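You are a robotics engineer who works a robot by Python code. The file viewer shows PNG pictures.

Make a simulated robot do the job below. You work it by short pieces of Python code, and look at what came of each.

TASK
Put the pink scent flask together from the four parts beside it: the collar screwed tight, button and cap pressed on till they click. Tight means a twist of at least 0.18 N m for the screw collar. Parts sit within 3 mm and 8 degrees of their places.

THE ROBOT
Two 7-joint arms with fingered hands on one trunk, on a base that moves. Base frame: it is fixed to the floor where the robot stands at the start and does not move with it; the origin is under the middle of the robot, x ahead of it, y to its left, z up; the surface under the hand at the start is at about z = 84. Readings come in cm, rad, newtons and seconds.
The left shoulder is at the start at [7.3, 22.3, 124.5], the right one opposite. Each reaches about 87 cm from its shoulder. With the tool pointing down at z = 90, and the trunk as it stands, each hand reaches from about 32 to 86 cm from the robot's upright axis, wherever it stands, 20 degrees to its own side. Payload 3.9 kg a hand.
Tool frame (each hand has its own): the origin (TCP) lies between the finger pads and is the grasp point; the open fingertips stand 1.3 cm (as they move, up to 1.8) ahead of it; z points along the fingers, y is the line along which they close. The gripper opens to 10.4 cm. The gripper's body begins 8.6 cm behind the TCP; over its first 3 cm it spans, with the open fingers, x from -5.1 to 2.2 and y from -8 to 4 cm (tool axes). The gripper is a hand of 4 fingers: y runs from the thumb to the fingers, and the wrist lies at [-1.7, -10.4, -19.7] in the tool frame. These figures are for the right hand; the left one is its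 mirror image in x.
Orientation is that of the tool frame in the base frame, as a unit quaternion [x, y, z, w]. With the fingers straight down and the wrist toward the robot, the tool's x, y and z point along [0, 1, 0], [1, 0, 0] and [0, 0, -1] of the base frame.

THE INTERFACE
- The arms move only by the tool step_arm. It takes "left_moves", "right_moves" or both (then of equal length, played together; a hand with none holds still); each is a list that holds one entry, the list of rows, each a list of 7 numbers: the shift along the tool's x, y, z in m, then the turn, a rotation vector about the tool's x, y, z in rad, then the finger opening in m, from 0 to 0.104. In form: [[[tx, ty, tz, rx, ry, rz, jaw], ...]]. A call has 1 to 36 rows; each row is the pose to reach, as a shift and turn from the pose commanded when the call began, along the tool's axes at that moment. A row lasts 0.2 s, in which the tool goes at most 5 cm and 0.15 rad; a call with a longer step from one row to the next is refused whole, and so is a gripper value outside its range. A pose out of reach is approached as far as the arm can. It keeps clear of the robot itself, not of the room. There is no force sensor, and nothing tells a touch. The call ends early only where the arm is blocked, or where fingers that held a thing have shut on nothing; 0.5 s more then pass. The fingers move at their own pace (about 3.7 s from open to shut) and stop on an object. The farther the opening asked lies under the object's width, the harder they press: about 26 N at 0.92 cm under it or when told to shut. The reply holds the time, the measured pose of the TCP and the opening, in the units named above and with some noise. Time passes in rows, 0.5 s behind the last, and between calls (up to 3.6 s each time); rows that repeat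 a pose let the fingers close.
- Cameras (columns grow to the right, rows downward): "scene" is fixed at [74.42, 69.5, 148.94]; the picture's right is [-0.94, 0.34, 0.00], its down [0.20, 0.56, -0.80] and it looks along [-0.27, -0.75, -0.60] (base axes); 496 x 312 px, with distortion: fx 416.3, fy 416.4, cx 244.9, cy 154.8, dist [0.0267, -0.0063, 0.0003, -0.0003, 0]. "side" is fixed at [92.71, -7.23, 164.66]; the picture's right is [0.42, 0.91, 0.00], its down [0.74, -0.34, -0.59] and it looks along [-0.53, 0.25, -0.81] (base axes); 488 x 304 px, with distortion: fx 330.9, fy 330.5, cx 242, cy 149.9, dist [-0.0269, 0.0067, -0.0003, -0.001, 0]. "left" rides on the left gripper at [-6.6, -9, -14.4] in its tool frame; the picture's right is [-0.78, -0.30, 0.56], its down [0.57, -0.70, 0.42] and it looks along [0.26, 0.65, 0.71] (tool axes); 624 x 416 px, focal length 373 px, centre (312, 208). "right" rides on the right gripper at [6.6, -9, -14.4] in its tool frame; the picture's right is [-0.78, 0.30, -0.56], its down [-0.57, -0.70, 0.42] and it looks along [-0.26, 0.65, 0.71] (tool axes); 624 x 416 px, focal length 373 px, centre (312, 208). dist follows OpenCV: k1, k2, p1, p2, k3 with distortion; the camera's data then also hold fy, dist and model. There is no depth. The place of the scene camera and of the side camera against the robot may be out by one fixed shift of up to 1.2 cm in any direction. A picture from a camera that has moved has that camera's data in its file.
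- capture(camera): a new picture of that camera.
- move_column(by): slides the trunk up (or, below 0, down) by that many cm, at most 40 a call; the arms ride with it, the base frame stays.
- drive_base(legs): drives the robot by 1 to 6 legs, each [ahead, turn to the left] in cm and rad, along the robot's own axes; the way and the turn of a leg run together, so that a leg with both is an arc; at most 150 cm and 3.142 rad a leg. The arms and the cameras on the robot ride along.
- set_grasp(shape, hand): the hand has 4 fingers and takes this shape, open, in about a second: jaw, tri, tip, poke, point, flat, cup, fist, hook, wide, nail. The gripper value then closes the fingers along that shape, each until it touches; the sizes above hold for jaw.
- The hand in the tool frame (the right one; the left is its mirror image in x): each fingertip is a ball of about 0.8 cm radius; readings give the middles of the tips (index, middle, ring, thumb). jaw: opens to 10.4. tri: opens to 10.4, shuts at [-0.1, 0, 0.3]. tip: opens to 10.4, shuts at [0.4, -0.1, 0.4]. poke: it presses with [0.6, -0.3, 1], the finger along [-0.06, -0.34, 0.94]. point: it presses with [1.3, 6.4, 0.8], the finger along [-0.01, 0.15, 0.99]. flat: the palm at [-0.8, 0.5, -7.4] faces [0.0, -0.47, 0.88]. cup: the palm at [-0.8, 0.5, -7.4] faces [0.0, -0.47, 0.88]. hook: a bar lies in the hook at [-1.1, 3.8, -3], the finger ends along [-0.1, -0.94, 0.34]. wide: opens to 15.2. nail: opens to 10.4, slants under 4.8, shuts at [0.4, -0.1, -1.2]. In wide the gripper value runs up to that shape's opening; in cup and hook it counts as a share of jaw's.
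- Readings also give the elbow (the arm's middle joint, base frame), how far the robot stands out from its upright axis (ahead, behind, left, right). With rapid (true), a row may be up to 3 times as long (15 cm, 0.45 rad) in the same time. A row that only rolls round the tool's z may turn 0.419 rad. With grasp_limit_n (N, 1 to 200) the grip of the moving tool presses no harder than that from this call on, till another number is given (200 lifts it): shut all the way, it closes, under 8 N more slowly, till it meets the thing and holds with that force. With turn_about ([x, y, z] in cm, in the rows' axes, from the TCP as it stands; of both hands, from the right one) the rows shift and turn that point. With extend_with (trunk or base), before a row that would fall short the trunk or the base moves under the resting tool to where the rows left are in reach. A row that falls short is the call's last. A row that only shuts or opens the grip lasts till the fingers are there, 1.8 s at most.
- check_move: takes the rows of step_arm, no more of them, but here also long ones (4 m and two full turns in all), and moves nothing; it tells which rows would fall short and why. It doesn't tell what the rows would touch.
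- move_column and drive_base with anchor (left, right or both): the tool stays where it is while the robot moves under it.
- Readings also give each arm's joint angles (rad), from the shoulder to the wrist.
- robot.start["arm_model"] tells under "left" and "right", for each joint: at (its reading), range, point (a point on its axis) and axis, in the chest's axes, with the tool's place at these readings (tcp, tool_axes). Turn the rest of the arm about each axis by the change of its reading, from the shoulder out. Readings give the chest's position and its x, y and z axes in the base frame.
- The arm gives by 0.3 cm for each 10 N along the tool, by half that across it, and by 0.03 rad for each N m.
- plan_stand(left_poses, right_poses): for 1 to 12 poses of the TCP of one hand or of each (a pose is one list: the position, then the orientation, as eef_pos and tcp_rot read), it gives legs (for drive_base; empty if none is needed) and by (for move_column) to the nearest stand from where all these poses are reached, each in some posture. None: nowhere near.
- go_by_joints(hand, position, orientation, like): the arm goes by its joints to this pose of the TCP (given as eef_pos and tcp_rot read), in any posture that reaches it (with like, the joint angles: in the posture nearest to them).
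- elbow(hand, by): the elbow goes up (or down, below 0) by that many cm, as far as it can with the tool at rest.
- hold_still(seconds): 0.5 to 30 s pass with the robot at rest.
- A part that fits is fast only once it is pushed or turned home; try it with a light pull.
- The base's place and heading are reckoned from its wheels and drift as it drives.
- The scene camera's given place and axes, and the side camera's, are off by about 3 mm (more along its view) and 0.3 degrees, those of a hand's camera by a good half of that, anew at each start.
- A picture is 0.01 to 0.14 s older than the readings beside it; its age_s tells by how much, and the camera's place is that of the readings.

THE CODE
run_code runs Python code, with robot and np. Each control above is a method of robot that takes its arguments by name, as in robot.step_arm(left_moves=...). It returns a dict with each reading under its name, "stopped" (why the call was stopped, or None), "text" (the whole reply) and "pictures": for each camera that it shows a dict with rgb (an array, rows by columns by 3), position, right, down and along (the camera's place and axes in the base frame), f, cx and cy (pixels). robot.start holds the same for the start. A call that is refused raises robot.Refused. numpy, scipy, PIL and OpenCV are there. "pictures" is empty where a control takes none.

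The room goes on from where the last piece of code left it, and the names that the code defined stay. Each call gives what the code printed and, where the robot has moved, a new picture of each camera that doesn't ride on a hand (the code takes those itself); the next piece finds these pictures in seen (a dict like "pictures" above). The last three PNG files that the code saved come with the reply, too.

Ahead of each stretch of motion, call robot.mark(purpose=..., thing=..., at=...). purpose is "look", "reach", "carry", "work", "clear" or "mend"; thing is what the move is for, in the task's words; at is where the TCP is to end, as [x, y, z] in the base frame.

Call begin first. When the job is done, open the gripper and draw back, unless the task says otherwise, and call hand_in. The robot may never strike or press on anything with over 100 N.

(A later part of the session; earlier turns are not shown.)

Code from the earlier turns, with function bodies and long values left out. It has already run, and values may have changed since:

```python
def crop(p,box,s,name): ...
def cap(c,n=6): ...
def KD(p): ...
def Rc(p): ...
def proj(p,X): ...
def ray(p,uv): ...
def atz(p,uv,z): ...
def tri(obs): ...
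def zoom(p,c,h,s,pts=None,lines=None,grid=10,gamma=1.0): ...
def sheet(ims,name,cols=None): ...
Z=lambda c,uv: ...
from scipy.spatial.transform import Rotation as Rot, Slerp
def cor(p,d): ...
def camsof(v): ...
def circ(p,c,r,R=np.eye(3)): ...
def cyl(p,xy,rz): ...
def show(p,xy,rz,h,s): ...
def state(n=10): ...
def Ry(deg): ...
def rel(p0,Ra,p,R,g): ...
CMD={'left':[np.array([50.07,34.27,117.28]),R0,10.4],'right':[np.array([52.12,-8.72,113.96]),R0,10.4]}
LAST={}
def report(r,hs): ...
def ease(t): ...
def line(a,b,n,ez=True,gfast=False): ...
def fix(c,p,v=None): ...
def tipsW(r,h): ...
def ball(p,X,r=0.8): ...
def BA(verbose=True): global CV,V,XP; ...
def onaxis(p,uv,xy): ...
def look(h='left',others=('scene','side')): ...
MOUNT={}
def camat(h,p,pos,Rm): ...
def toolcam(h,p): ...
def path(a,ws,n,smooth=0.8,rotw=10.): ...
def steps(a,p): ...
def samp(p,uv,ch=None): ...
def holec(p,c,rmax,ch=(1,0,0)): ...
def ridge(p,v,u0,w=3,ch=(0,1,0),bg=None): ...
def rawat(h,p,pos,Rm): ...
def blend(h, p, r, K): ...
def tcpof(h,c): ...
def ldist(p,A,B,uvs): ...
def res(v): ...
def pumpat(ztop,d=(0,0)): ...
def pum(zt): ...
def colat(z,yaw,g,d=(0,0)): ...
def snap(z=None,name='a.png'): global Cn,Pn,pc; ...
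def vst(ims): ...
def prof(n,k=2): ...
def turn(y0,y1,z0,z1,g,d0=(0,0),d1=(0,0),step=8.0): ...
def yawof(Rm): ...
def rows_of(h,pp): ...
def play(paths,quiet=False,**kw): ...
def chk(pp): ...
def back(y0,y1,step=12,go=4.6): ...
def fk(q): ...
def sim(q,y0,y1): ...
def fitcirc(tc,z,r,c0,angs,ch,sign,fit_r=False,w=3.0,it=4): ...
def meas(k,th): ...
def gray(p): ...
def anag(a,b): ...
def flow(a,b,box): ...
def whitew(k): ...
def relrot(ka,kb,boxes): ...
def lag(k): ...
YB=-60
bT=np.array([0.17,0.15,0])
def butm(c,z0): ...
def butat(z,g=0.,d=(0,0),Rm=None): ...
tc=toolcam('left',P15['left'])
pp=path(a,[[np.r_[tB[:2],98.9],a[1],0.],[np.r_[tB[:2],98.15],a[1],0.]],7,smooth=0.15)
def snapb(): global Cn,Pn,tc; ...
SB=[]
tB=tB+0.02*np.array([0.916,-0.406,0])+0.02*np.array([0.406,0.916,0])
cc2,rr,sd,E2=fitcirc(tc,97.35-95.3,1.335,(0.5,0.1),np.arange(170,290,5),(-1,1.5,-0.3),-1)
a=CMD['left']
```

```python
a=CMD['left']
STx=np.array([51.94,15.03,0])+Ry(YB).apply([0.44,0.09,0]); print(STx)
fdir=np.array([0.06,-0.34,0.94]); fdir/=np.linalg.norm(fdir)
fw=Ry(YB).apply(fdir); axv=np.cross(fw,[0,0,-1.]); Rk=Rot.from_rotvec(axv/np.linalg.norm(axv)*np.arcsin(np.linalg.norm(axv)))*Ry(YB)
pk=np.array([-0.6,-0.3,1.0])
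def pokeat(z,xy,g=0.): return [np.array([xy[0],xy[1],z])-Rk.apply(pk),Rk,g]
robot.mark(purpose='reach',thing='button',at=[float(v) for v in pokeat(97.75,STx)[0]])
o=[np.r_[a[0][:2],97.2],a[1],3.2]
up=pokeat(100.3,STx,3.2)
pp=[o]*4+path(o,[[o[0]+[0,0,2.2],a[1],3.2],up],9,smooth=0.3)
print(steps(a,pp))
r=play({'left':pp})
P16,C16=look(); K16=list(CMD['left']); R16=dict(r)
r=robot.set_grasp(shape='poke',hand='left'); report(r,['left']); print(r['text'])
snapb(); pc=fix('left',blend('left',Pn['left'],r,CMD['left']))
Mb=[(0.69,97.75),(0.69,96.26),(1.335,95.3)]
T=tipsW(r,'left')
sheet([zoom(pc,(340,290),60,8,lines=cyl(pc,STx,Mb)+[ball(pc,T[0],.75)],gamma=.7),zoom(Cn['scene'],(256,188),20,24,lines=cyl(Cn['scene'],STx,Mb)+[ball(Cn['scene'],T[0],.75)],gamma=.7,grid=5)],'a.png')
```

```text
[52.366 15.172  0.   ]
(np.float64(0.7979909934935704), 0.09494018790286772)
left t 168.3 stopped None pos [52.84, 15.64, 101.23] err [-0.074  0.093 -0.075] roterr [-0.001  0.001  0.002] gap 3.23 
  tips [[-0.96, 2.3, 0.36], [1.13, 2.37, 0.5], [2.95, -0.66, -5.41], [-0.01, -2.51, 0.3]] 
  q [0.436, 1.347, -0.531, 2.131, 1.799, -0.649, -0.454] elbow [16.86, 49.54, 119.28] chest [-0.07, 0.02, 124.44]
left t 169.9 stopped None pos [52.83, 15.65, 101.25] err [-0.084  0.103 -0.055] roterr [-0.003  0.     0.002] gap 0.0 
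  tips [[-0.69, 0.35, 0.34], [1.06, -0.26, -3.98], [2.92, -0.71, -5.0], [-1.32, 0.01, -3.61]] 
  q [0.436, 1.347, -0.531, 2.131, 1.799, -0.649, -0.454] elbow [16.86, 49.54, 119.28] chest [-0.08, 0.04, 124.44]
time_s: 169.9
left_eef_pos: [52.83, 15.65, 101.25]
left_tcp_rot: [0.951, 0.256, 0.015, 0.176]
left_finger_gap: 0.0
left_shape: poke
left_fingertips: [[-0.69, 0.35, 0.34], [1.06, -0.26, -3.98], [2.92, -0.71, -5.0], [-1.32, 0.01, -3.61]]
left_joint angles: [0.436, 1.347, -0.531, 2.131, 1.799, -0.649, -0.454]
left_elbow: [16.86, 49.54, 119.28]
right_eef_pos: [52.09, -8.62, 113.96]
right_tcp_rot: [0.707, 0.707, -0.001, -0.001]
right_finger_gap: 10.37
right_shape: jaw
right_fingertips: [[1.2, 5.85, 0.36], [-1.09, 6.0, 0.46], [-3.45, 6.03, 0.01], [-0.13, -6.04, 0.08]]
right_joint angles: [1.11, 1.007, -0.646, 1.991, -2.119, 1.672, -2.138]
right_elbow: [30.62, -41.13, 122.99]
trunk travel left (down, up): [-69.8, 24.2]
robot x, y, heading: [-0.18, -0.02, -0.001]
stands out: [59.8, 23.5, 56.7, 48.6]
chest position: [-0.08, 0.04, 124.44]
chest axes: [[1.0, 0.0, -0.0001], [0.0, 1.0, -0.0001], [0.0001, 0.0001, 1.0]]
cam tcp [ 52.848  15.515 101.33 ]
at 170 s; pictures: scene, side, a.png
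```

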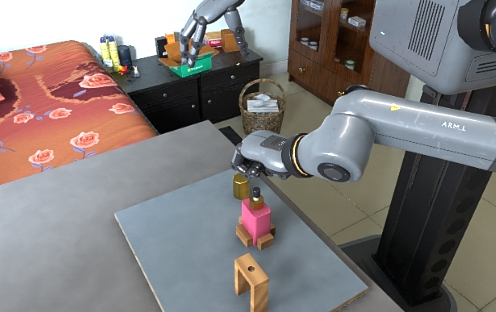

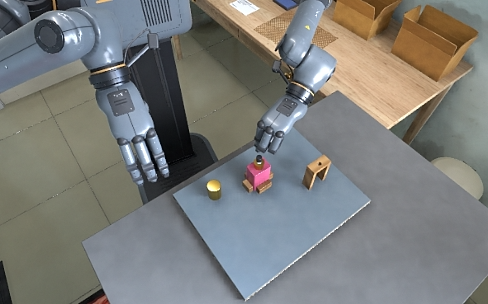

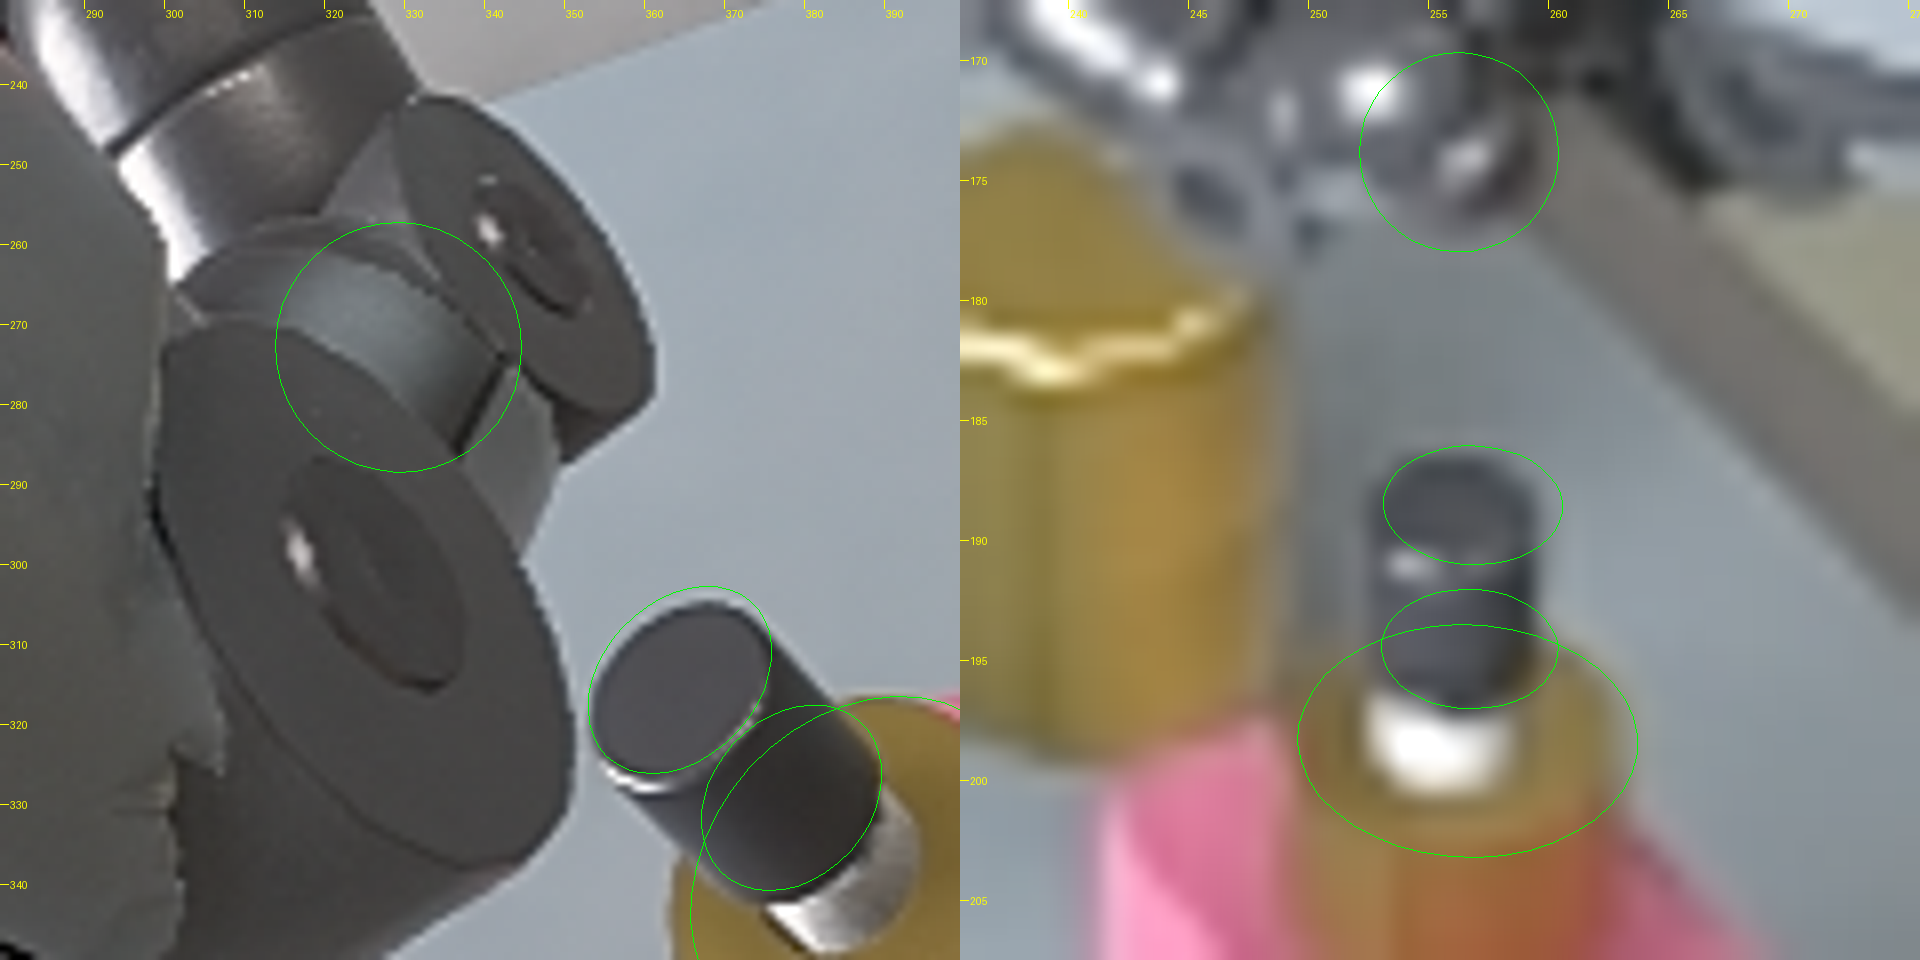

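```python
Xb,e=tri([(pc,(364.5,316.3)),(Cn['scene'],(255.9,188.9))]); print(Xb,e,T[0])
tcpz=tcpof('left',pc)[0]; bc=tcpz+Rk.apply(r['left_fingertips'][0]); print(bc)
dd=Xb-(bc-[0,0,0.78]); a=CMD['left']; touch=a[0]+dd; print(dd,touch)
robot.mark(purpose='work',thing='button',at=[float(v) for v in touch-[0,0,0.8]])
a[2]=0.
pp=path(a,[[touch+[0,0,1.0],Rk,0.],[touch+[0,0,0.2],Rk,0.]],6,smooth=0.2)[:-1]+line([touch+[0,0,0.35],Rk,0.],[touch-[0,0,0.7],Rk,0.],6,ez=False)
r=play({'left':pp},grasp_limit_n=200); snapb()
sheet([zoom(SB[-2][0]['scene'],(256,194),16,30,gamma=.7,grid=5),zoom(SB[-1][0]['scene'],(256,194),16,30,gamma=.7,grid=5)],'b.png')
```

```text
[52.501 15.115 97.58 ] [array([-0.45, -1.18]), array([0.17, 0.3 ])] [ 52.439  14.917 101.093]
[ 52.472  14.839 101.136]
[ 0.029  0.276 -2.776] [52.943 15.823 98.529]
left t 172.3 stopped None pos [52.92, 15.74, 98.38] err [-0.023 -0.083  0.551] roterr [-0.002 -0.004  0.003] gap 0.0 
  tips [[-0.74, 0.06, 0.38], [1.13, -0.33, -4.49], [3.01, -0.72, -5.39], [-0.68, -0.35, -3.99]] 
  q [0.405, 1.302, -0.562, 2.094, 1.773, -0.627, -0.511] elbow [16.86, 49.13, 117.83] chest [-0.14, -0.05, 124.52]
cam tcp [52.948 15.815 98.32 ]
at 172 s; pictures: scene, side, a.png, b.png
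```

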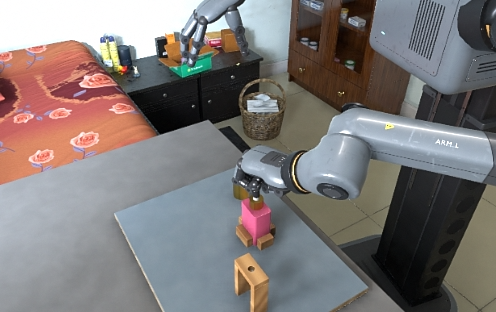

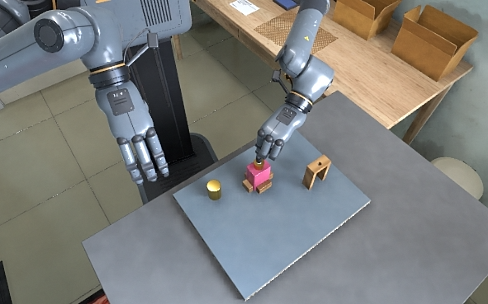

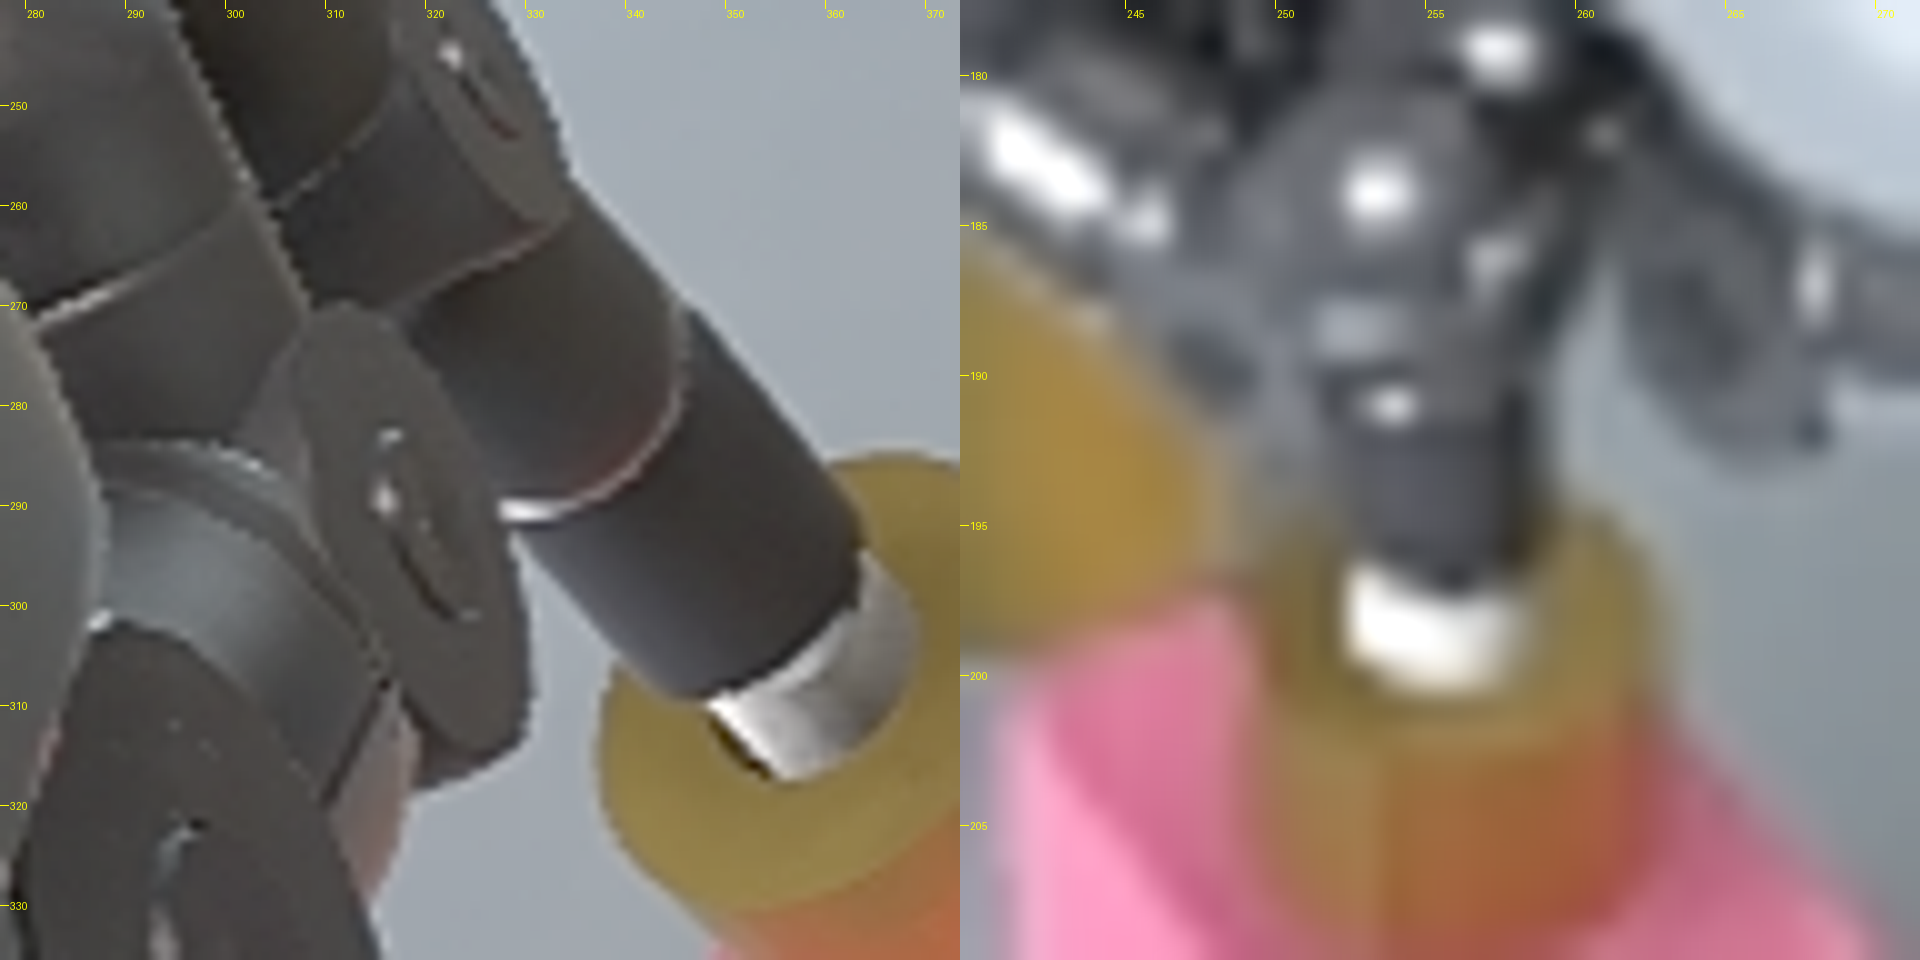

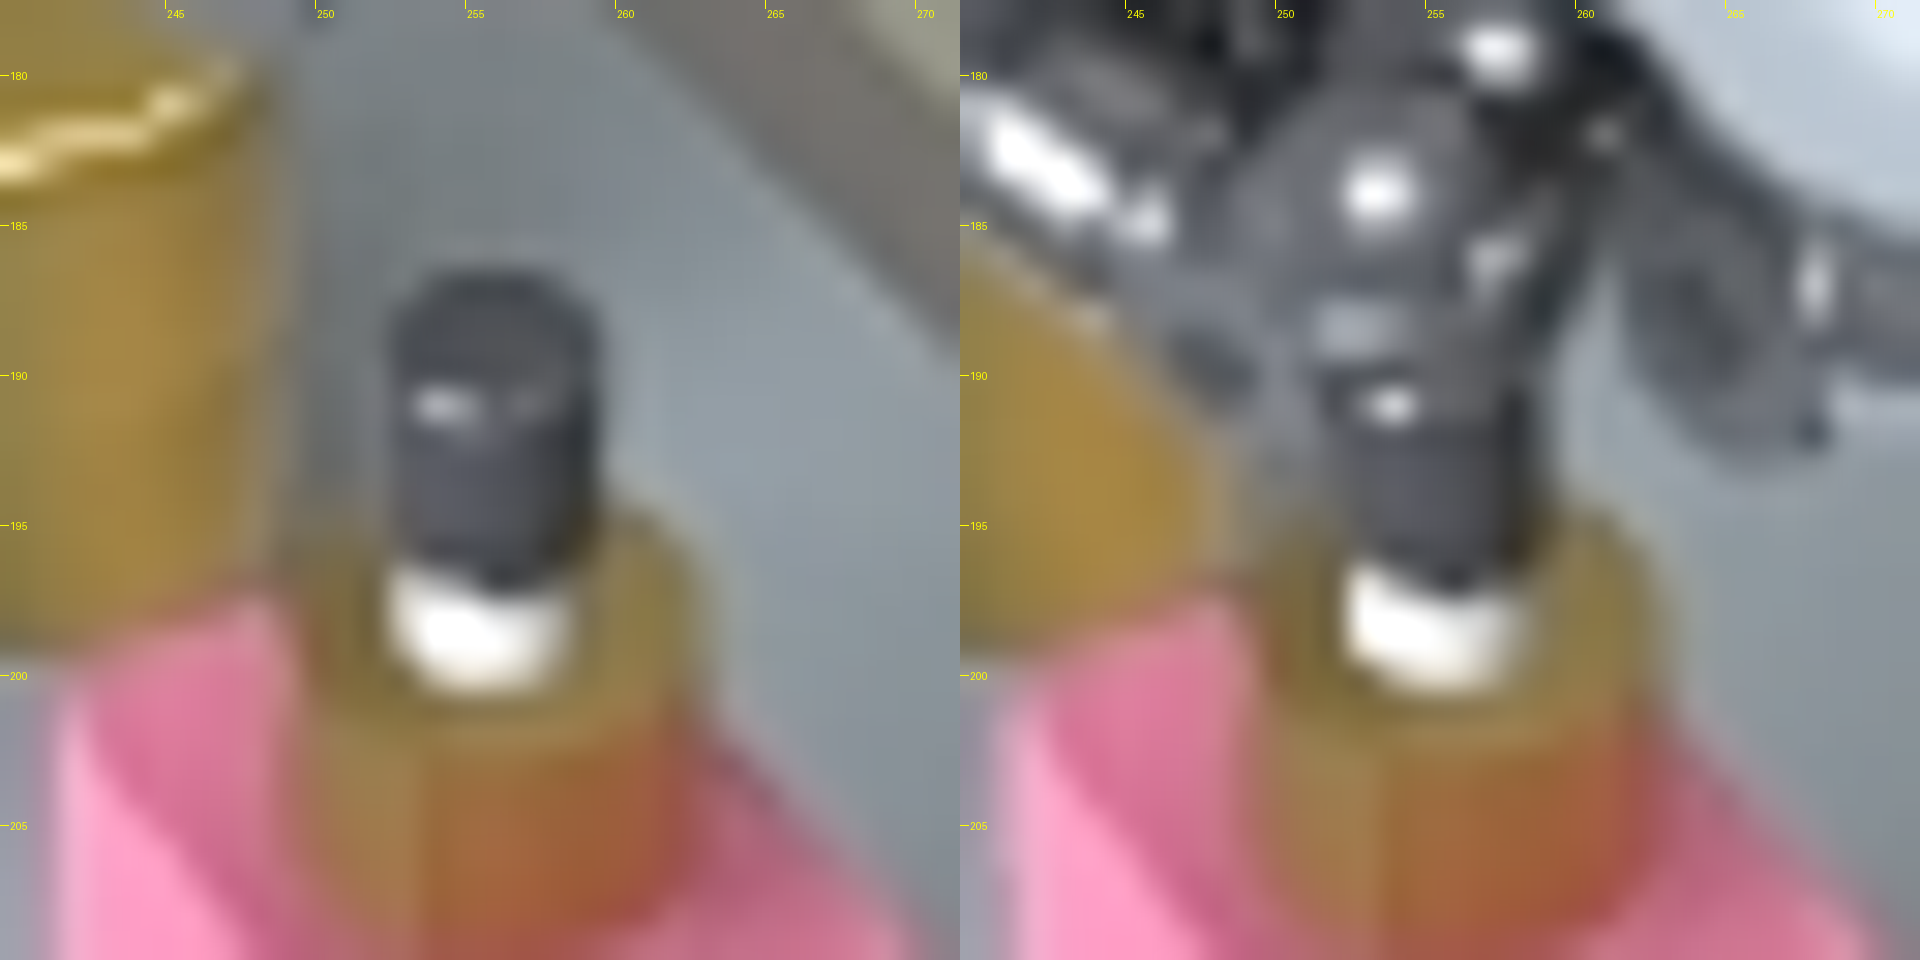

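```python
a=CMD['left']
robot.mark(purpose='work',thing='button',at=[float(v) for v in a[0]-[0,0,0.5]])
r=play({'left':line(a,[a[0]+[-0.03,-0.03,-0.5],Rk,0.],4,ez=False)}); snapb()
sheet([zoom(SB[-2][0]['left'],(346,292),32,14,gamma=.6,grid=5),zoom(SB[-1][0]['left'],(346,292),32,14,gamma=.6,grid=5)],'b.png')
```

```text
left t 173.6 stopped None pos [52.9, 15.72, 98.35] err [-0.013 -0.073  1.021] roterr [-0.007 -0.009  0.004] gap 0.0 
  tips [[-0.68, 0.1, 0.34], [1.13, -0.33, -4.49], [3.01, -0.72, -5.39], [-0.68, -0.35, -3.99]] 
  q [0.4, 1.297, -0.559, 2.091, 1.775, -0.621, -0.518] elbow [16.66, 49.15, 117.22] chest [-0.19, -0.02, 124.48]
cam tcp [52.758 15.725 98.13 ]
at 174 s; pictures: scene, side, a.png, b.png
```

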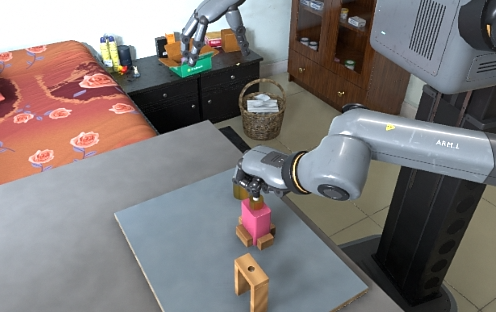

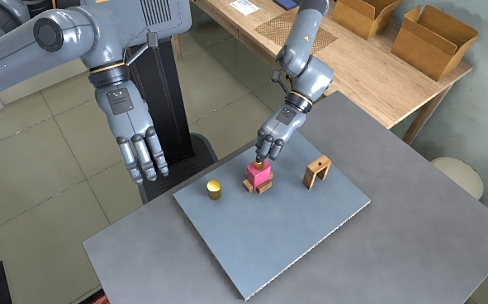

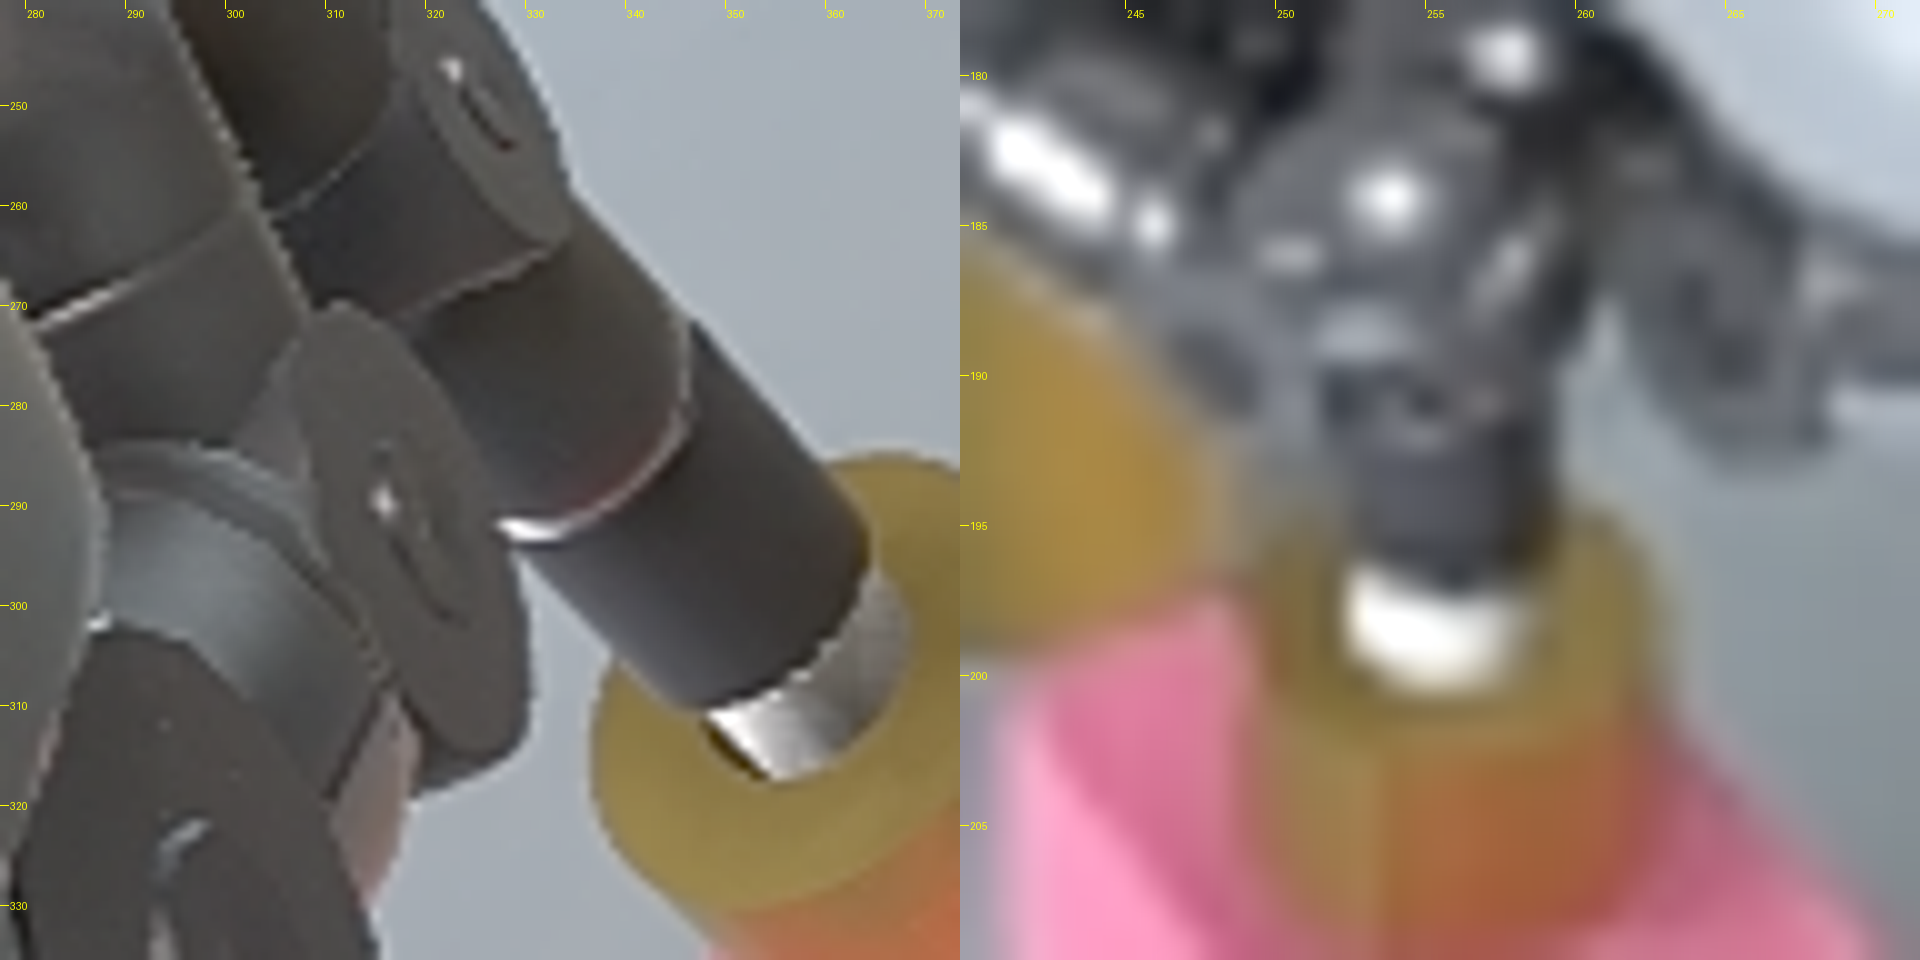

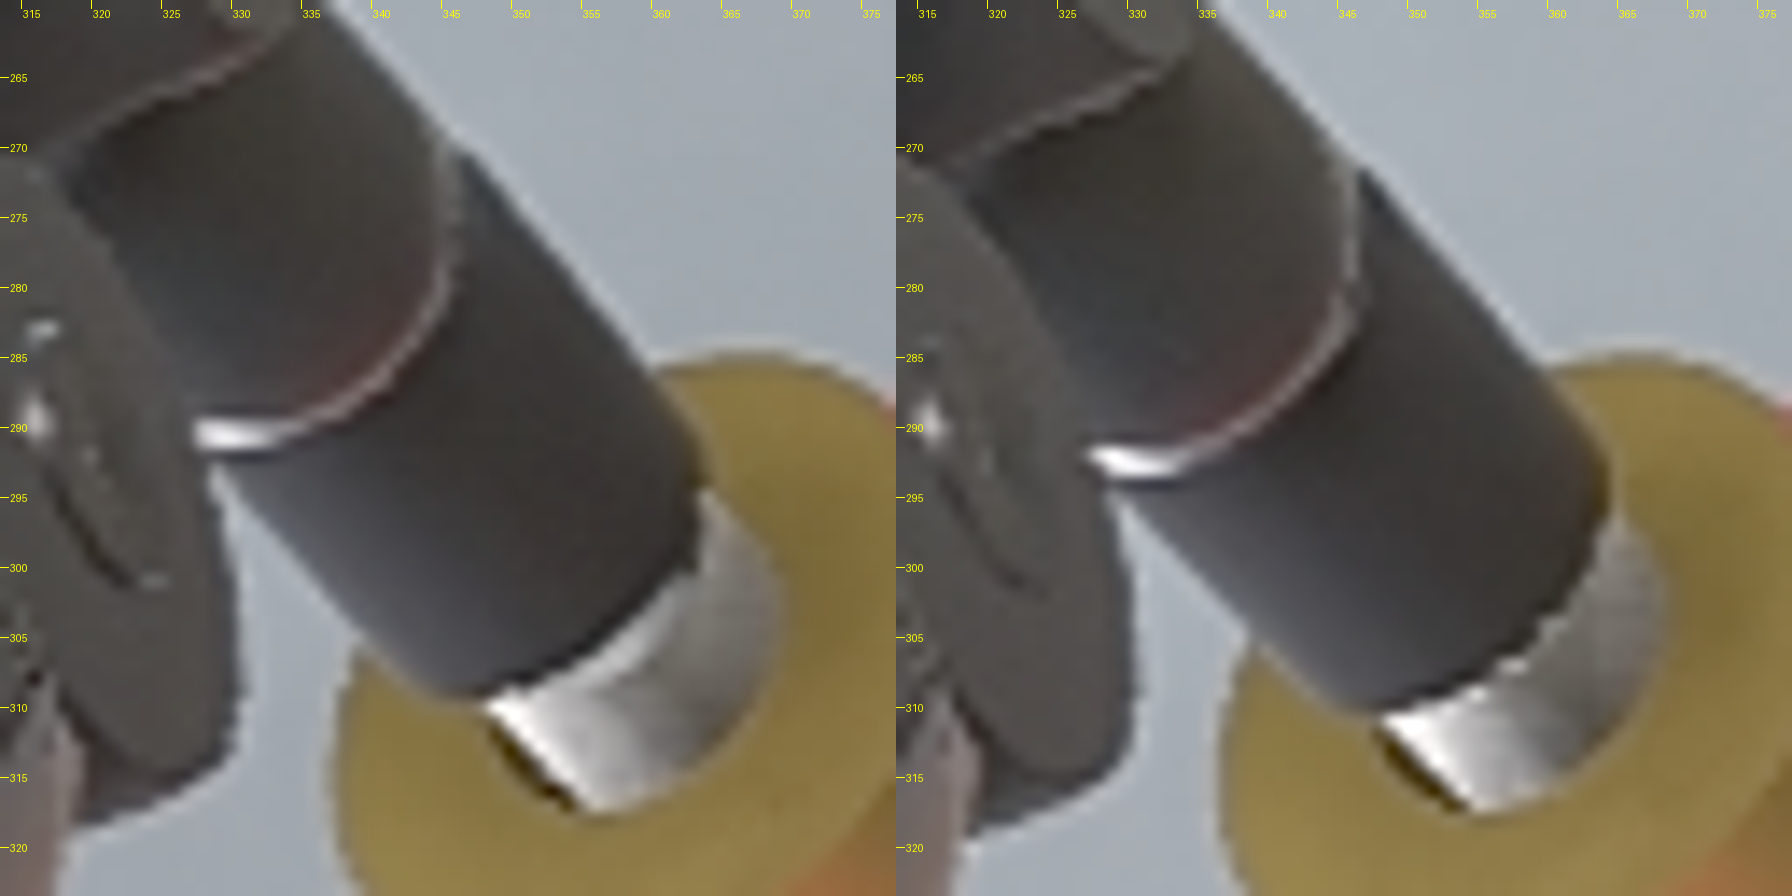

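```python
a=CMD['left']; BX=np.array([52.43,15.17,0])
gP=np.r_[BX[:2],97.25]-Ry(YB).apply(bT)+[0.07,-0.03,0]
robot.mark(purpose='reach',thing='button',at=[float(v) for v in gP])
pp=path(a,[[a[0]+[0,0,1.8],Rk,0.],[gP+[0,0,3.3],Ry(YB),0.]],8,smooth=0.3); print(steps(a,pp))
r=play({'left':pp})
r=robot.set_grasp(shape='tri',hand='left'); report(r,['left']); CMD['left'][2]=10.4
snapb(); pc=fix('left',blend('left',Pn['left'],r,CMD['left']))
Mb=[(0.69,97.6),(0.69,96.11),(1.335,95.3),(0.555,95.84)]
sheet([zoom(pc,(345,298),40,12,lines=cyl(pc,BX,Mb),gamma=.7),zoom(Cn['scene'],(256,194),16,30,lines=cyl(Cn['scene'],BX,Mb),gamma=.7,grid=5)],'a.png')
sheet([zoom(SB[-4][0]['scene'],(256,194),16,30,gamma=.7,grid=5),zoom(SB[-1][0]['scene'],(256,194),16,30,gamma=.7,grid=5)],'b.png')
for k in (-4,-1): print(np.round(SB[k][0]['scene']['rgb'][183:203,254:258].mean((1,2))).astype(int))
```

```text
(np.float64(0.8103698632980905), 0.0976709600373177)
left t 175.5 stopped None pos [52.27, 15.22, 100.63] err [-0.008  0.035  0.08 ] roterr [-0.001  0.004  0.007] gap 0.0 
  tips [[-0.68, 0.1, 0.34], [1.13, -0.33, -4.49], [3.01, -0.72, -5.39], [-0.7, -0.34, -3.93]] 
  q [0.695, 1.281, -0.735, 2.154, 1.466, -0.965, -0.106] elbow [21.32, 47.62, 120.27] chest [0.16, 0.03, 124.46]
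left t 176.4 stopped None pos [52.26, 15.24, 100.62] err [-0.018  0.055  0.07 ] roterr [-0.003  0.003  0.007] gap 9.33 
  tips [[-1.22, 5.16, 0.56], [1.12, 5.61, 0.43], [3.01, -0.72, -5.39], [-0.02, -5.57, 0.23]] 
  q [0.693, 1.281, -0.733, 2.154, 1.466, -0.963, -0.108] elbow [21.32, 47.62, 120.27] chest [0.14, 0.05, 124.46]
cam tcp [ 52.347  15.081 100.66 ]
[ 93  94  94  96  49  49  51  53 100  65  56  56  55  47  88 222 244 181  82  87]
[ 94  94  94  95  71  50  54  55  68  93  56  56  53  44  72 204 230 162  80  86]
at 181 s; pictures: scene, side, a.png, b.png
```

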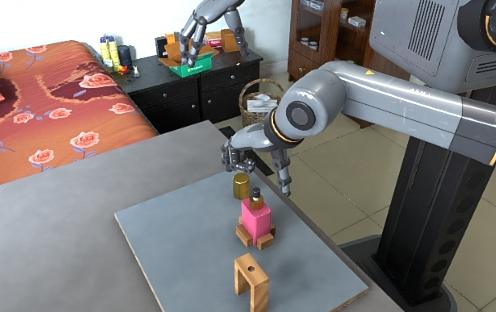

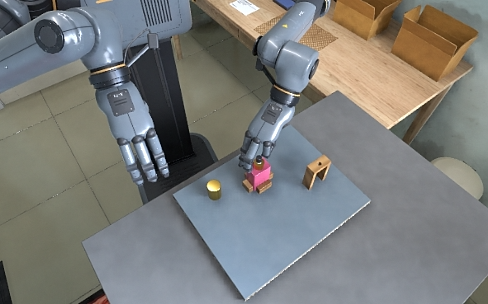

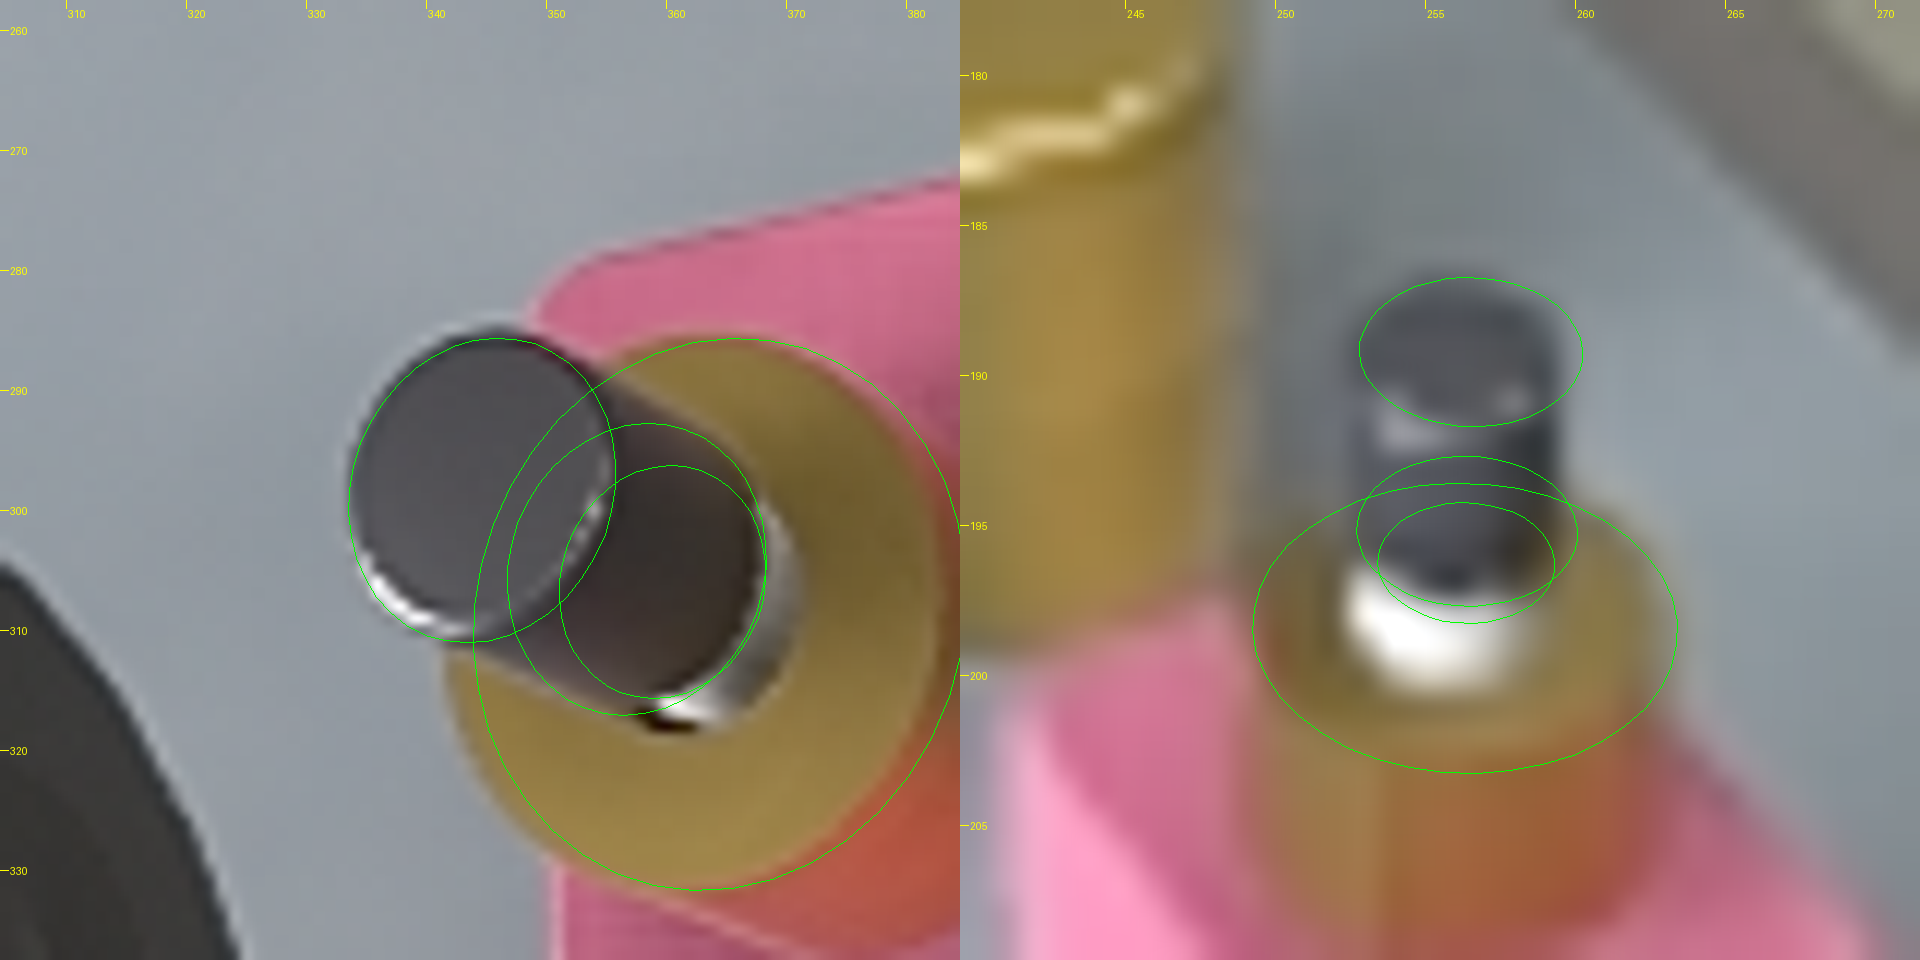

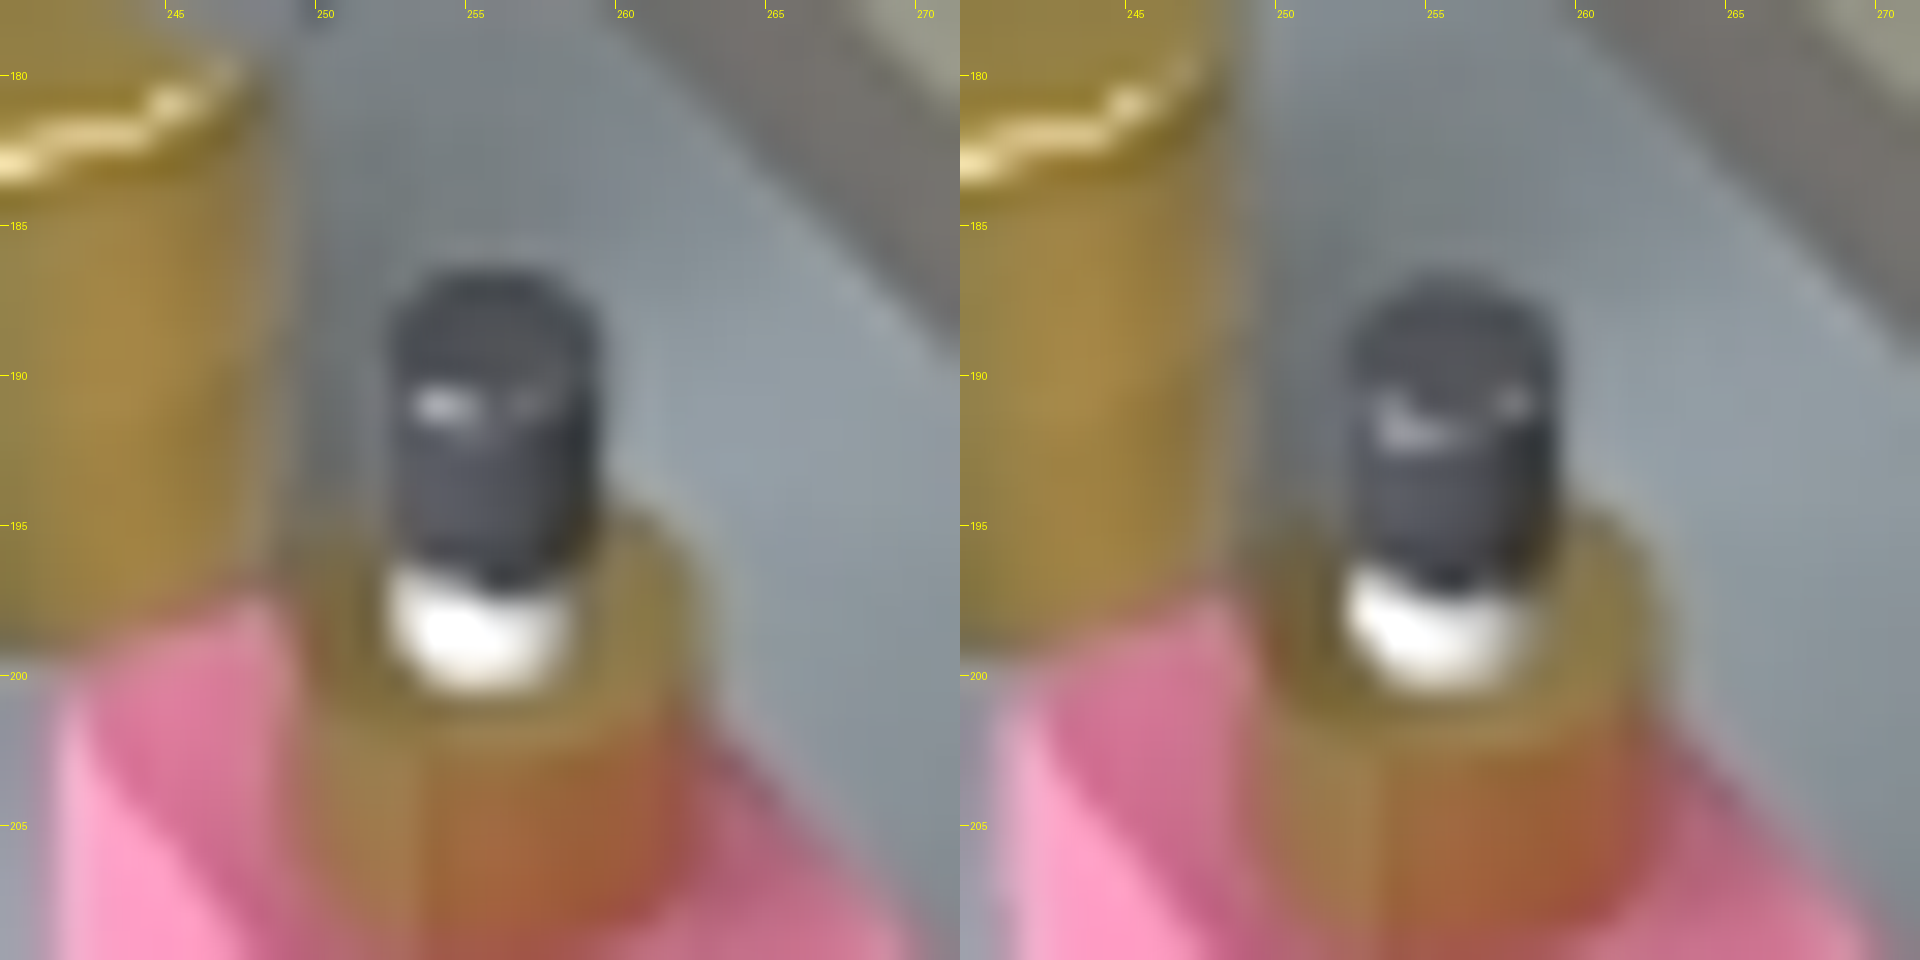

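```python
c,rr,sd,E=fitcirc(tc,100.63-97.6,0.69,(0.2,0.2),np.arange(10,150,6),(1,1,1),1); print(c,sd)
a=CMD['left']; g2=a[0]+a[1].apply([c[0]-bT[0],c[1]-0.12,0]); g2[2]=97.2; print(g2-a[0])
robot.mark(purpose='work',thing='button',at=[float(v) for v in g2+[0,0,0.4]])
pp=line(a,[g2,a[1],2.2],14)+[[g2,a[1],0.]]*5
r=play({'left':pp},grasp_limit_n=6); snapb()
r=play({'left':line(CMD['left'],[g2+[0,0,0.5],a[1],0.],3)}); snapb()
sheet([zoom(anag(SB[-2][0]['left'],SB[-1][0]['left']),(370,305),(100,80),5,gamma=.6),zoom(anag(SB[-2][0]['scene'],SB[-1][0]['scene']),(256,212),40,10,gamma=.7,grid=5)],'b.png')
print('flask corner in scene',flow(SB[-2][0]['scene'],SB[-1][0]['scene'],(246,211,272,226)),'hand',flow(SB[-2][0]['scene'],SB[-1][0]['scene'],(236,160,275,185)))
```

```text
[0.111 0.121] 0.11776432897116909
[-0.051 -0.03  -3.35 ]
left t 187.1 stopped None pos [52.18, 15.17, 97.28] err [-0.047  0.015  0.08 ] roterr [-0.003  0.003  0.007] gap 0.48 
  tips [[-0.68, 0.72, 0.34], [1.08, 0.99, 0.41], [2.97, -0.51, -6.22], [0.06, -1.4, 0.32]] 
  q [0.651, 1.248, -0.778, 2.131, 1.395, -0.916, -0.12] elbow [21.12, 47.28, 118.46] chest [0.14, 0.03, 124.46]
cam tcp [52.207 15.115 97.21 ]
left t 188.1 stopped None pos [52.15, 15.07, 97.58] err [-0.077 -0.085 -0.12 ] roterr [-0.003  0.003  0.007] gap 0.33 
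  tips [[-0.67, 0.72, 0.49], [1.08, 0.99, 0.41], [3.01, -0.37, -6.45], [0.06, -1.4, 0.32]] 
  q [0.654, 1.251, -0.771, 2.136, 1.403, -0.923, -0.117] elbow [21.14, 47.32, 118.68] chest [0.16, 0.05, 124.45]
cam tcp [52.137 15.065 97.72 ]
flask corner in scene (array([ 0.259, -1.046], dtype=float32), 0.991) hand (array([ 0.273, -2.075], dtype=float32), 0.938)
at 188 s; pictures: scene, side, a.png, b.png
```

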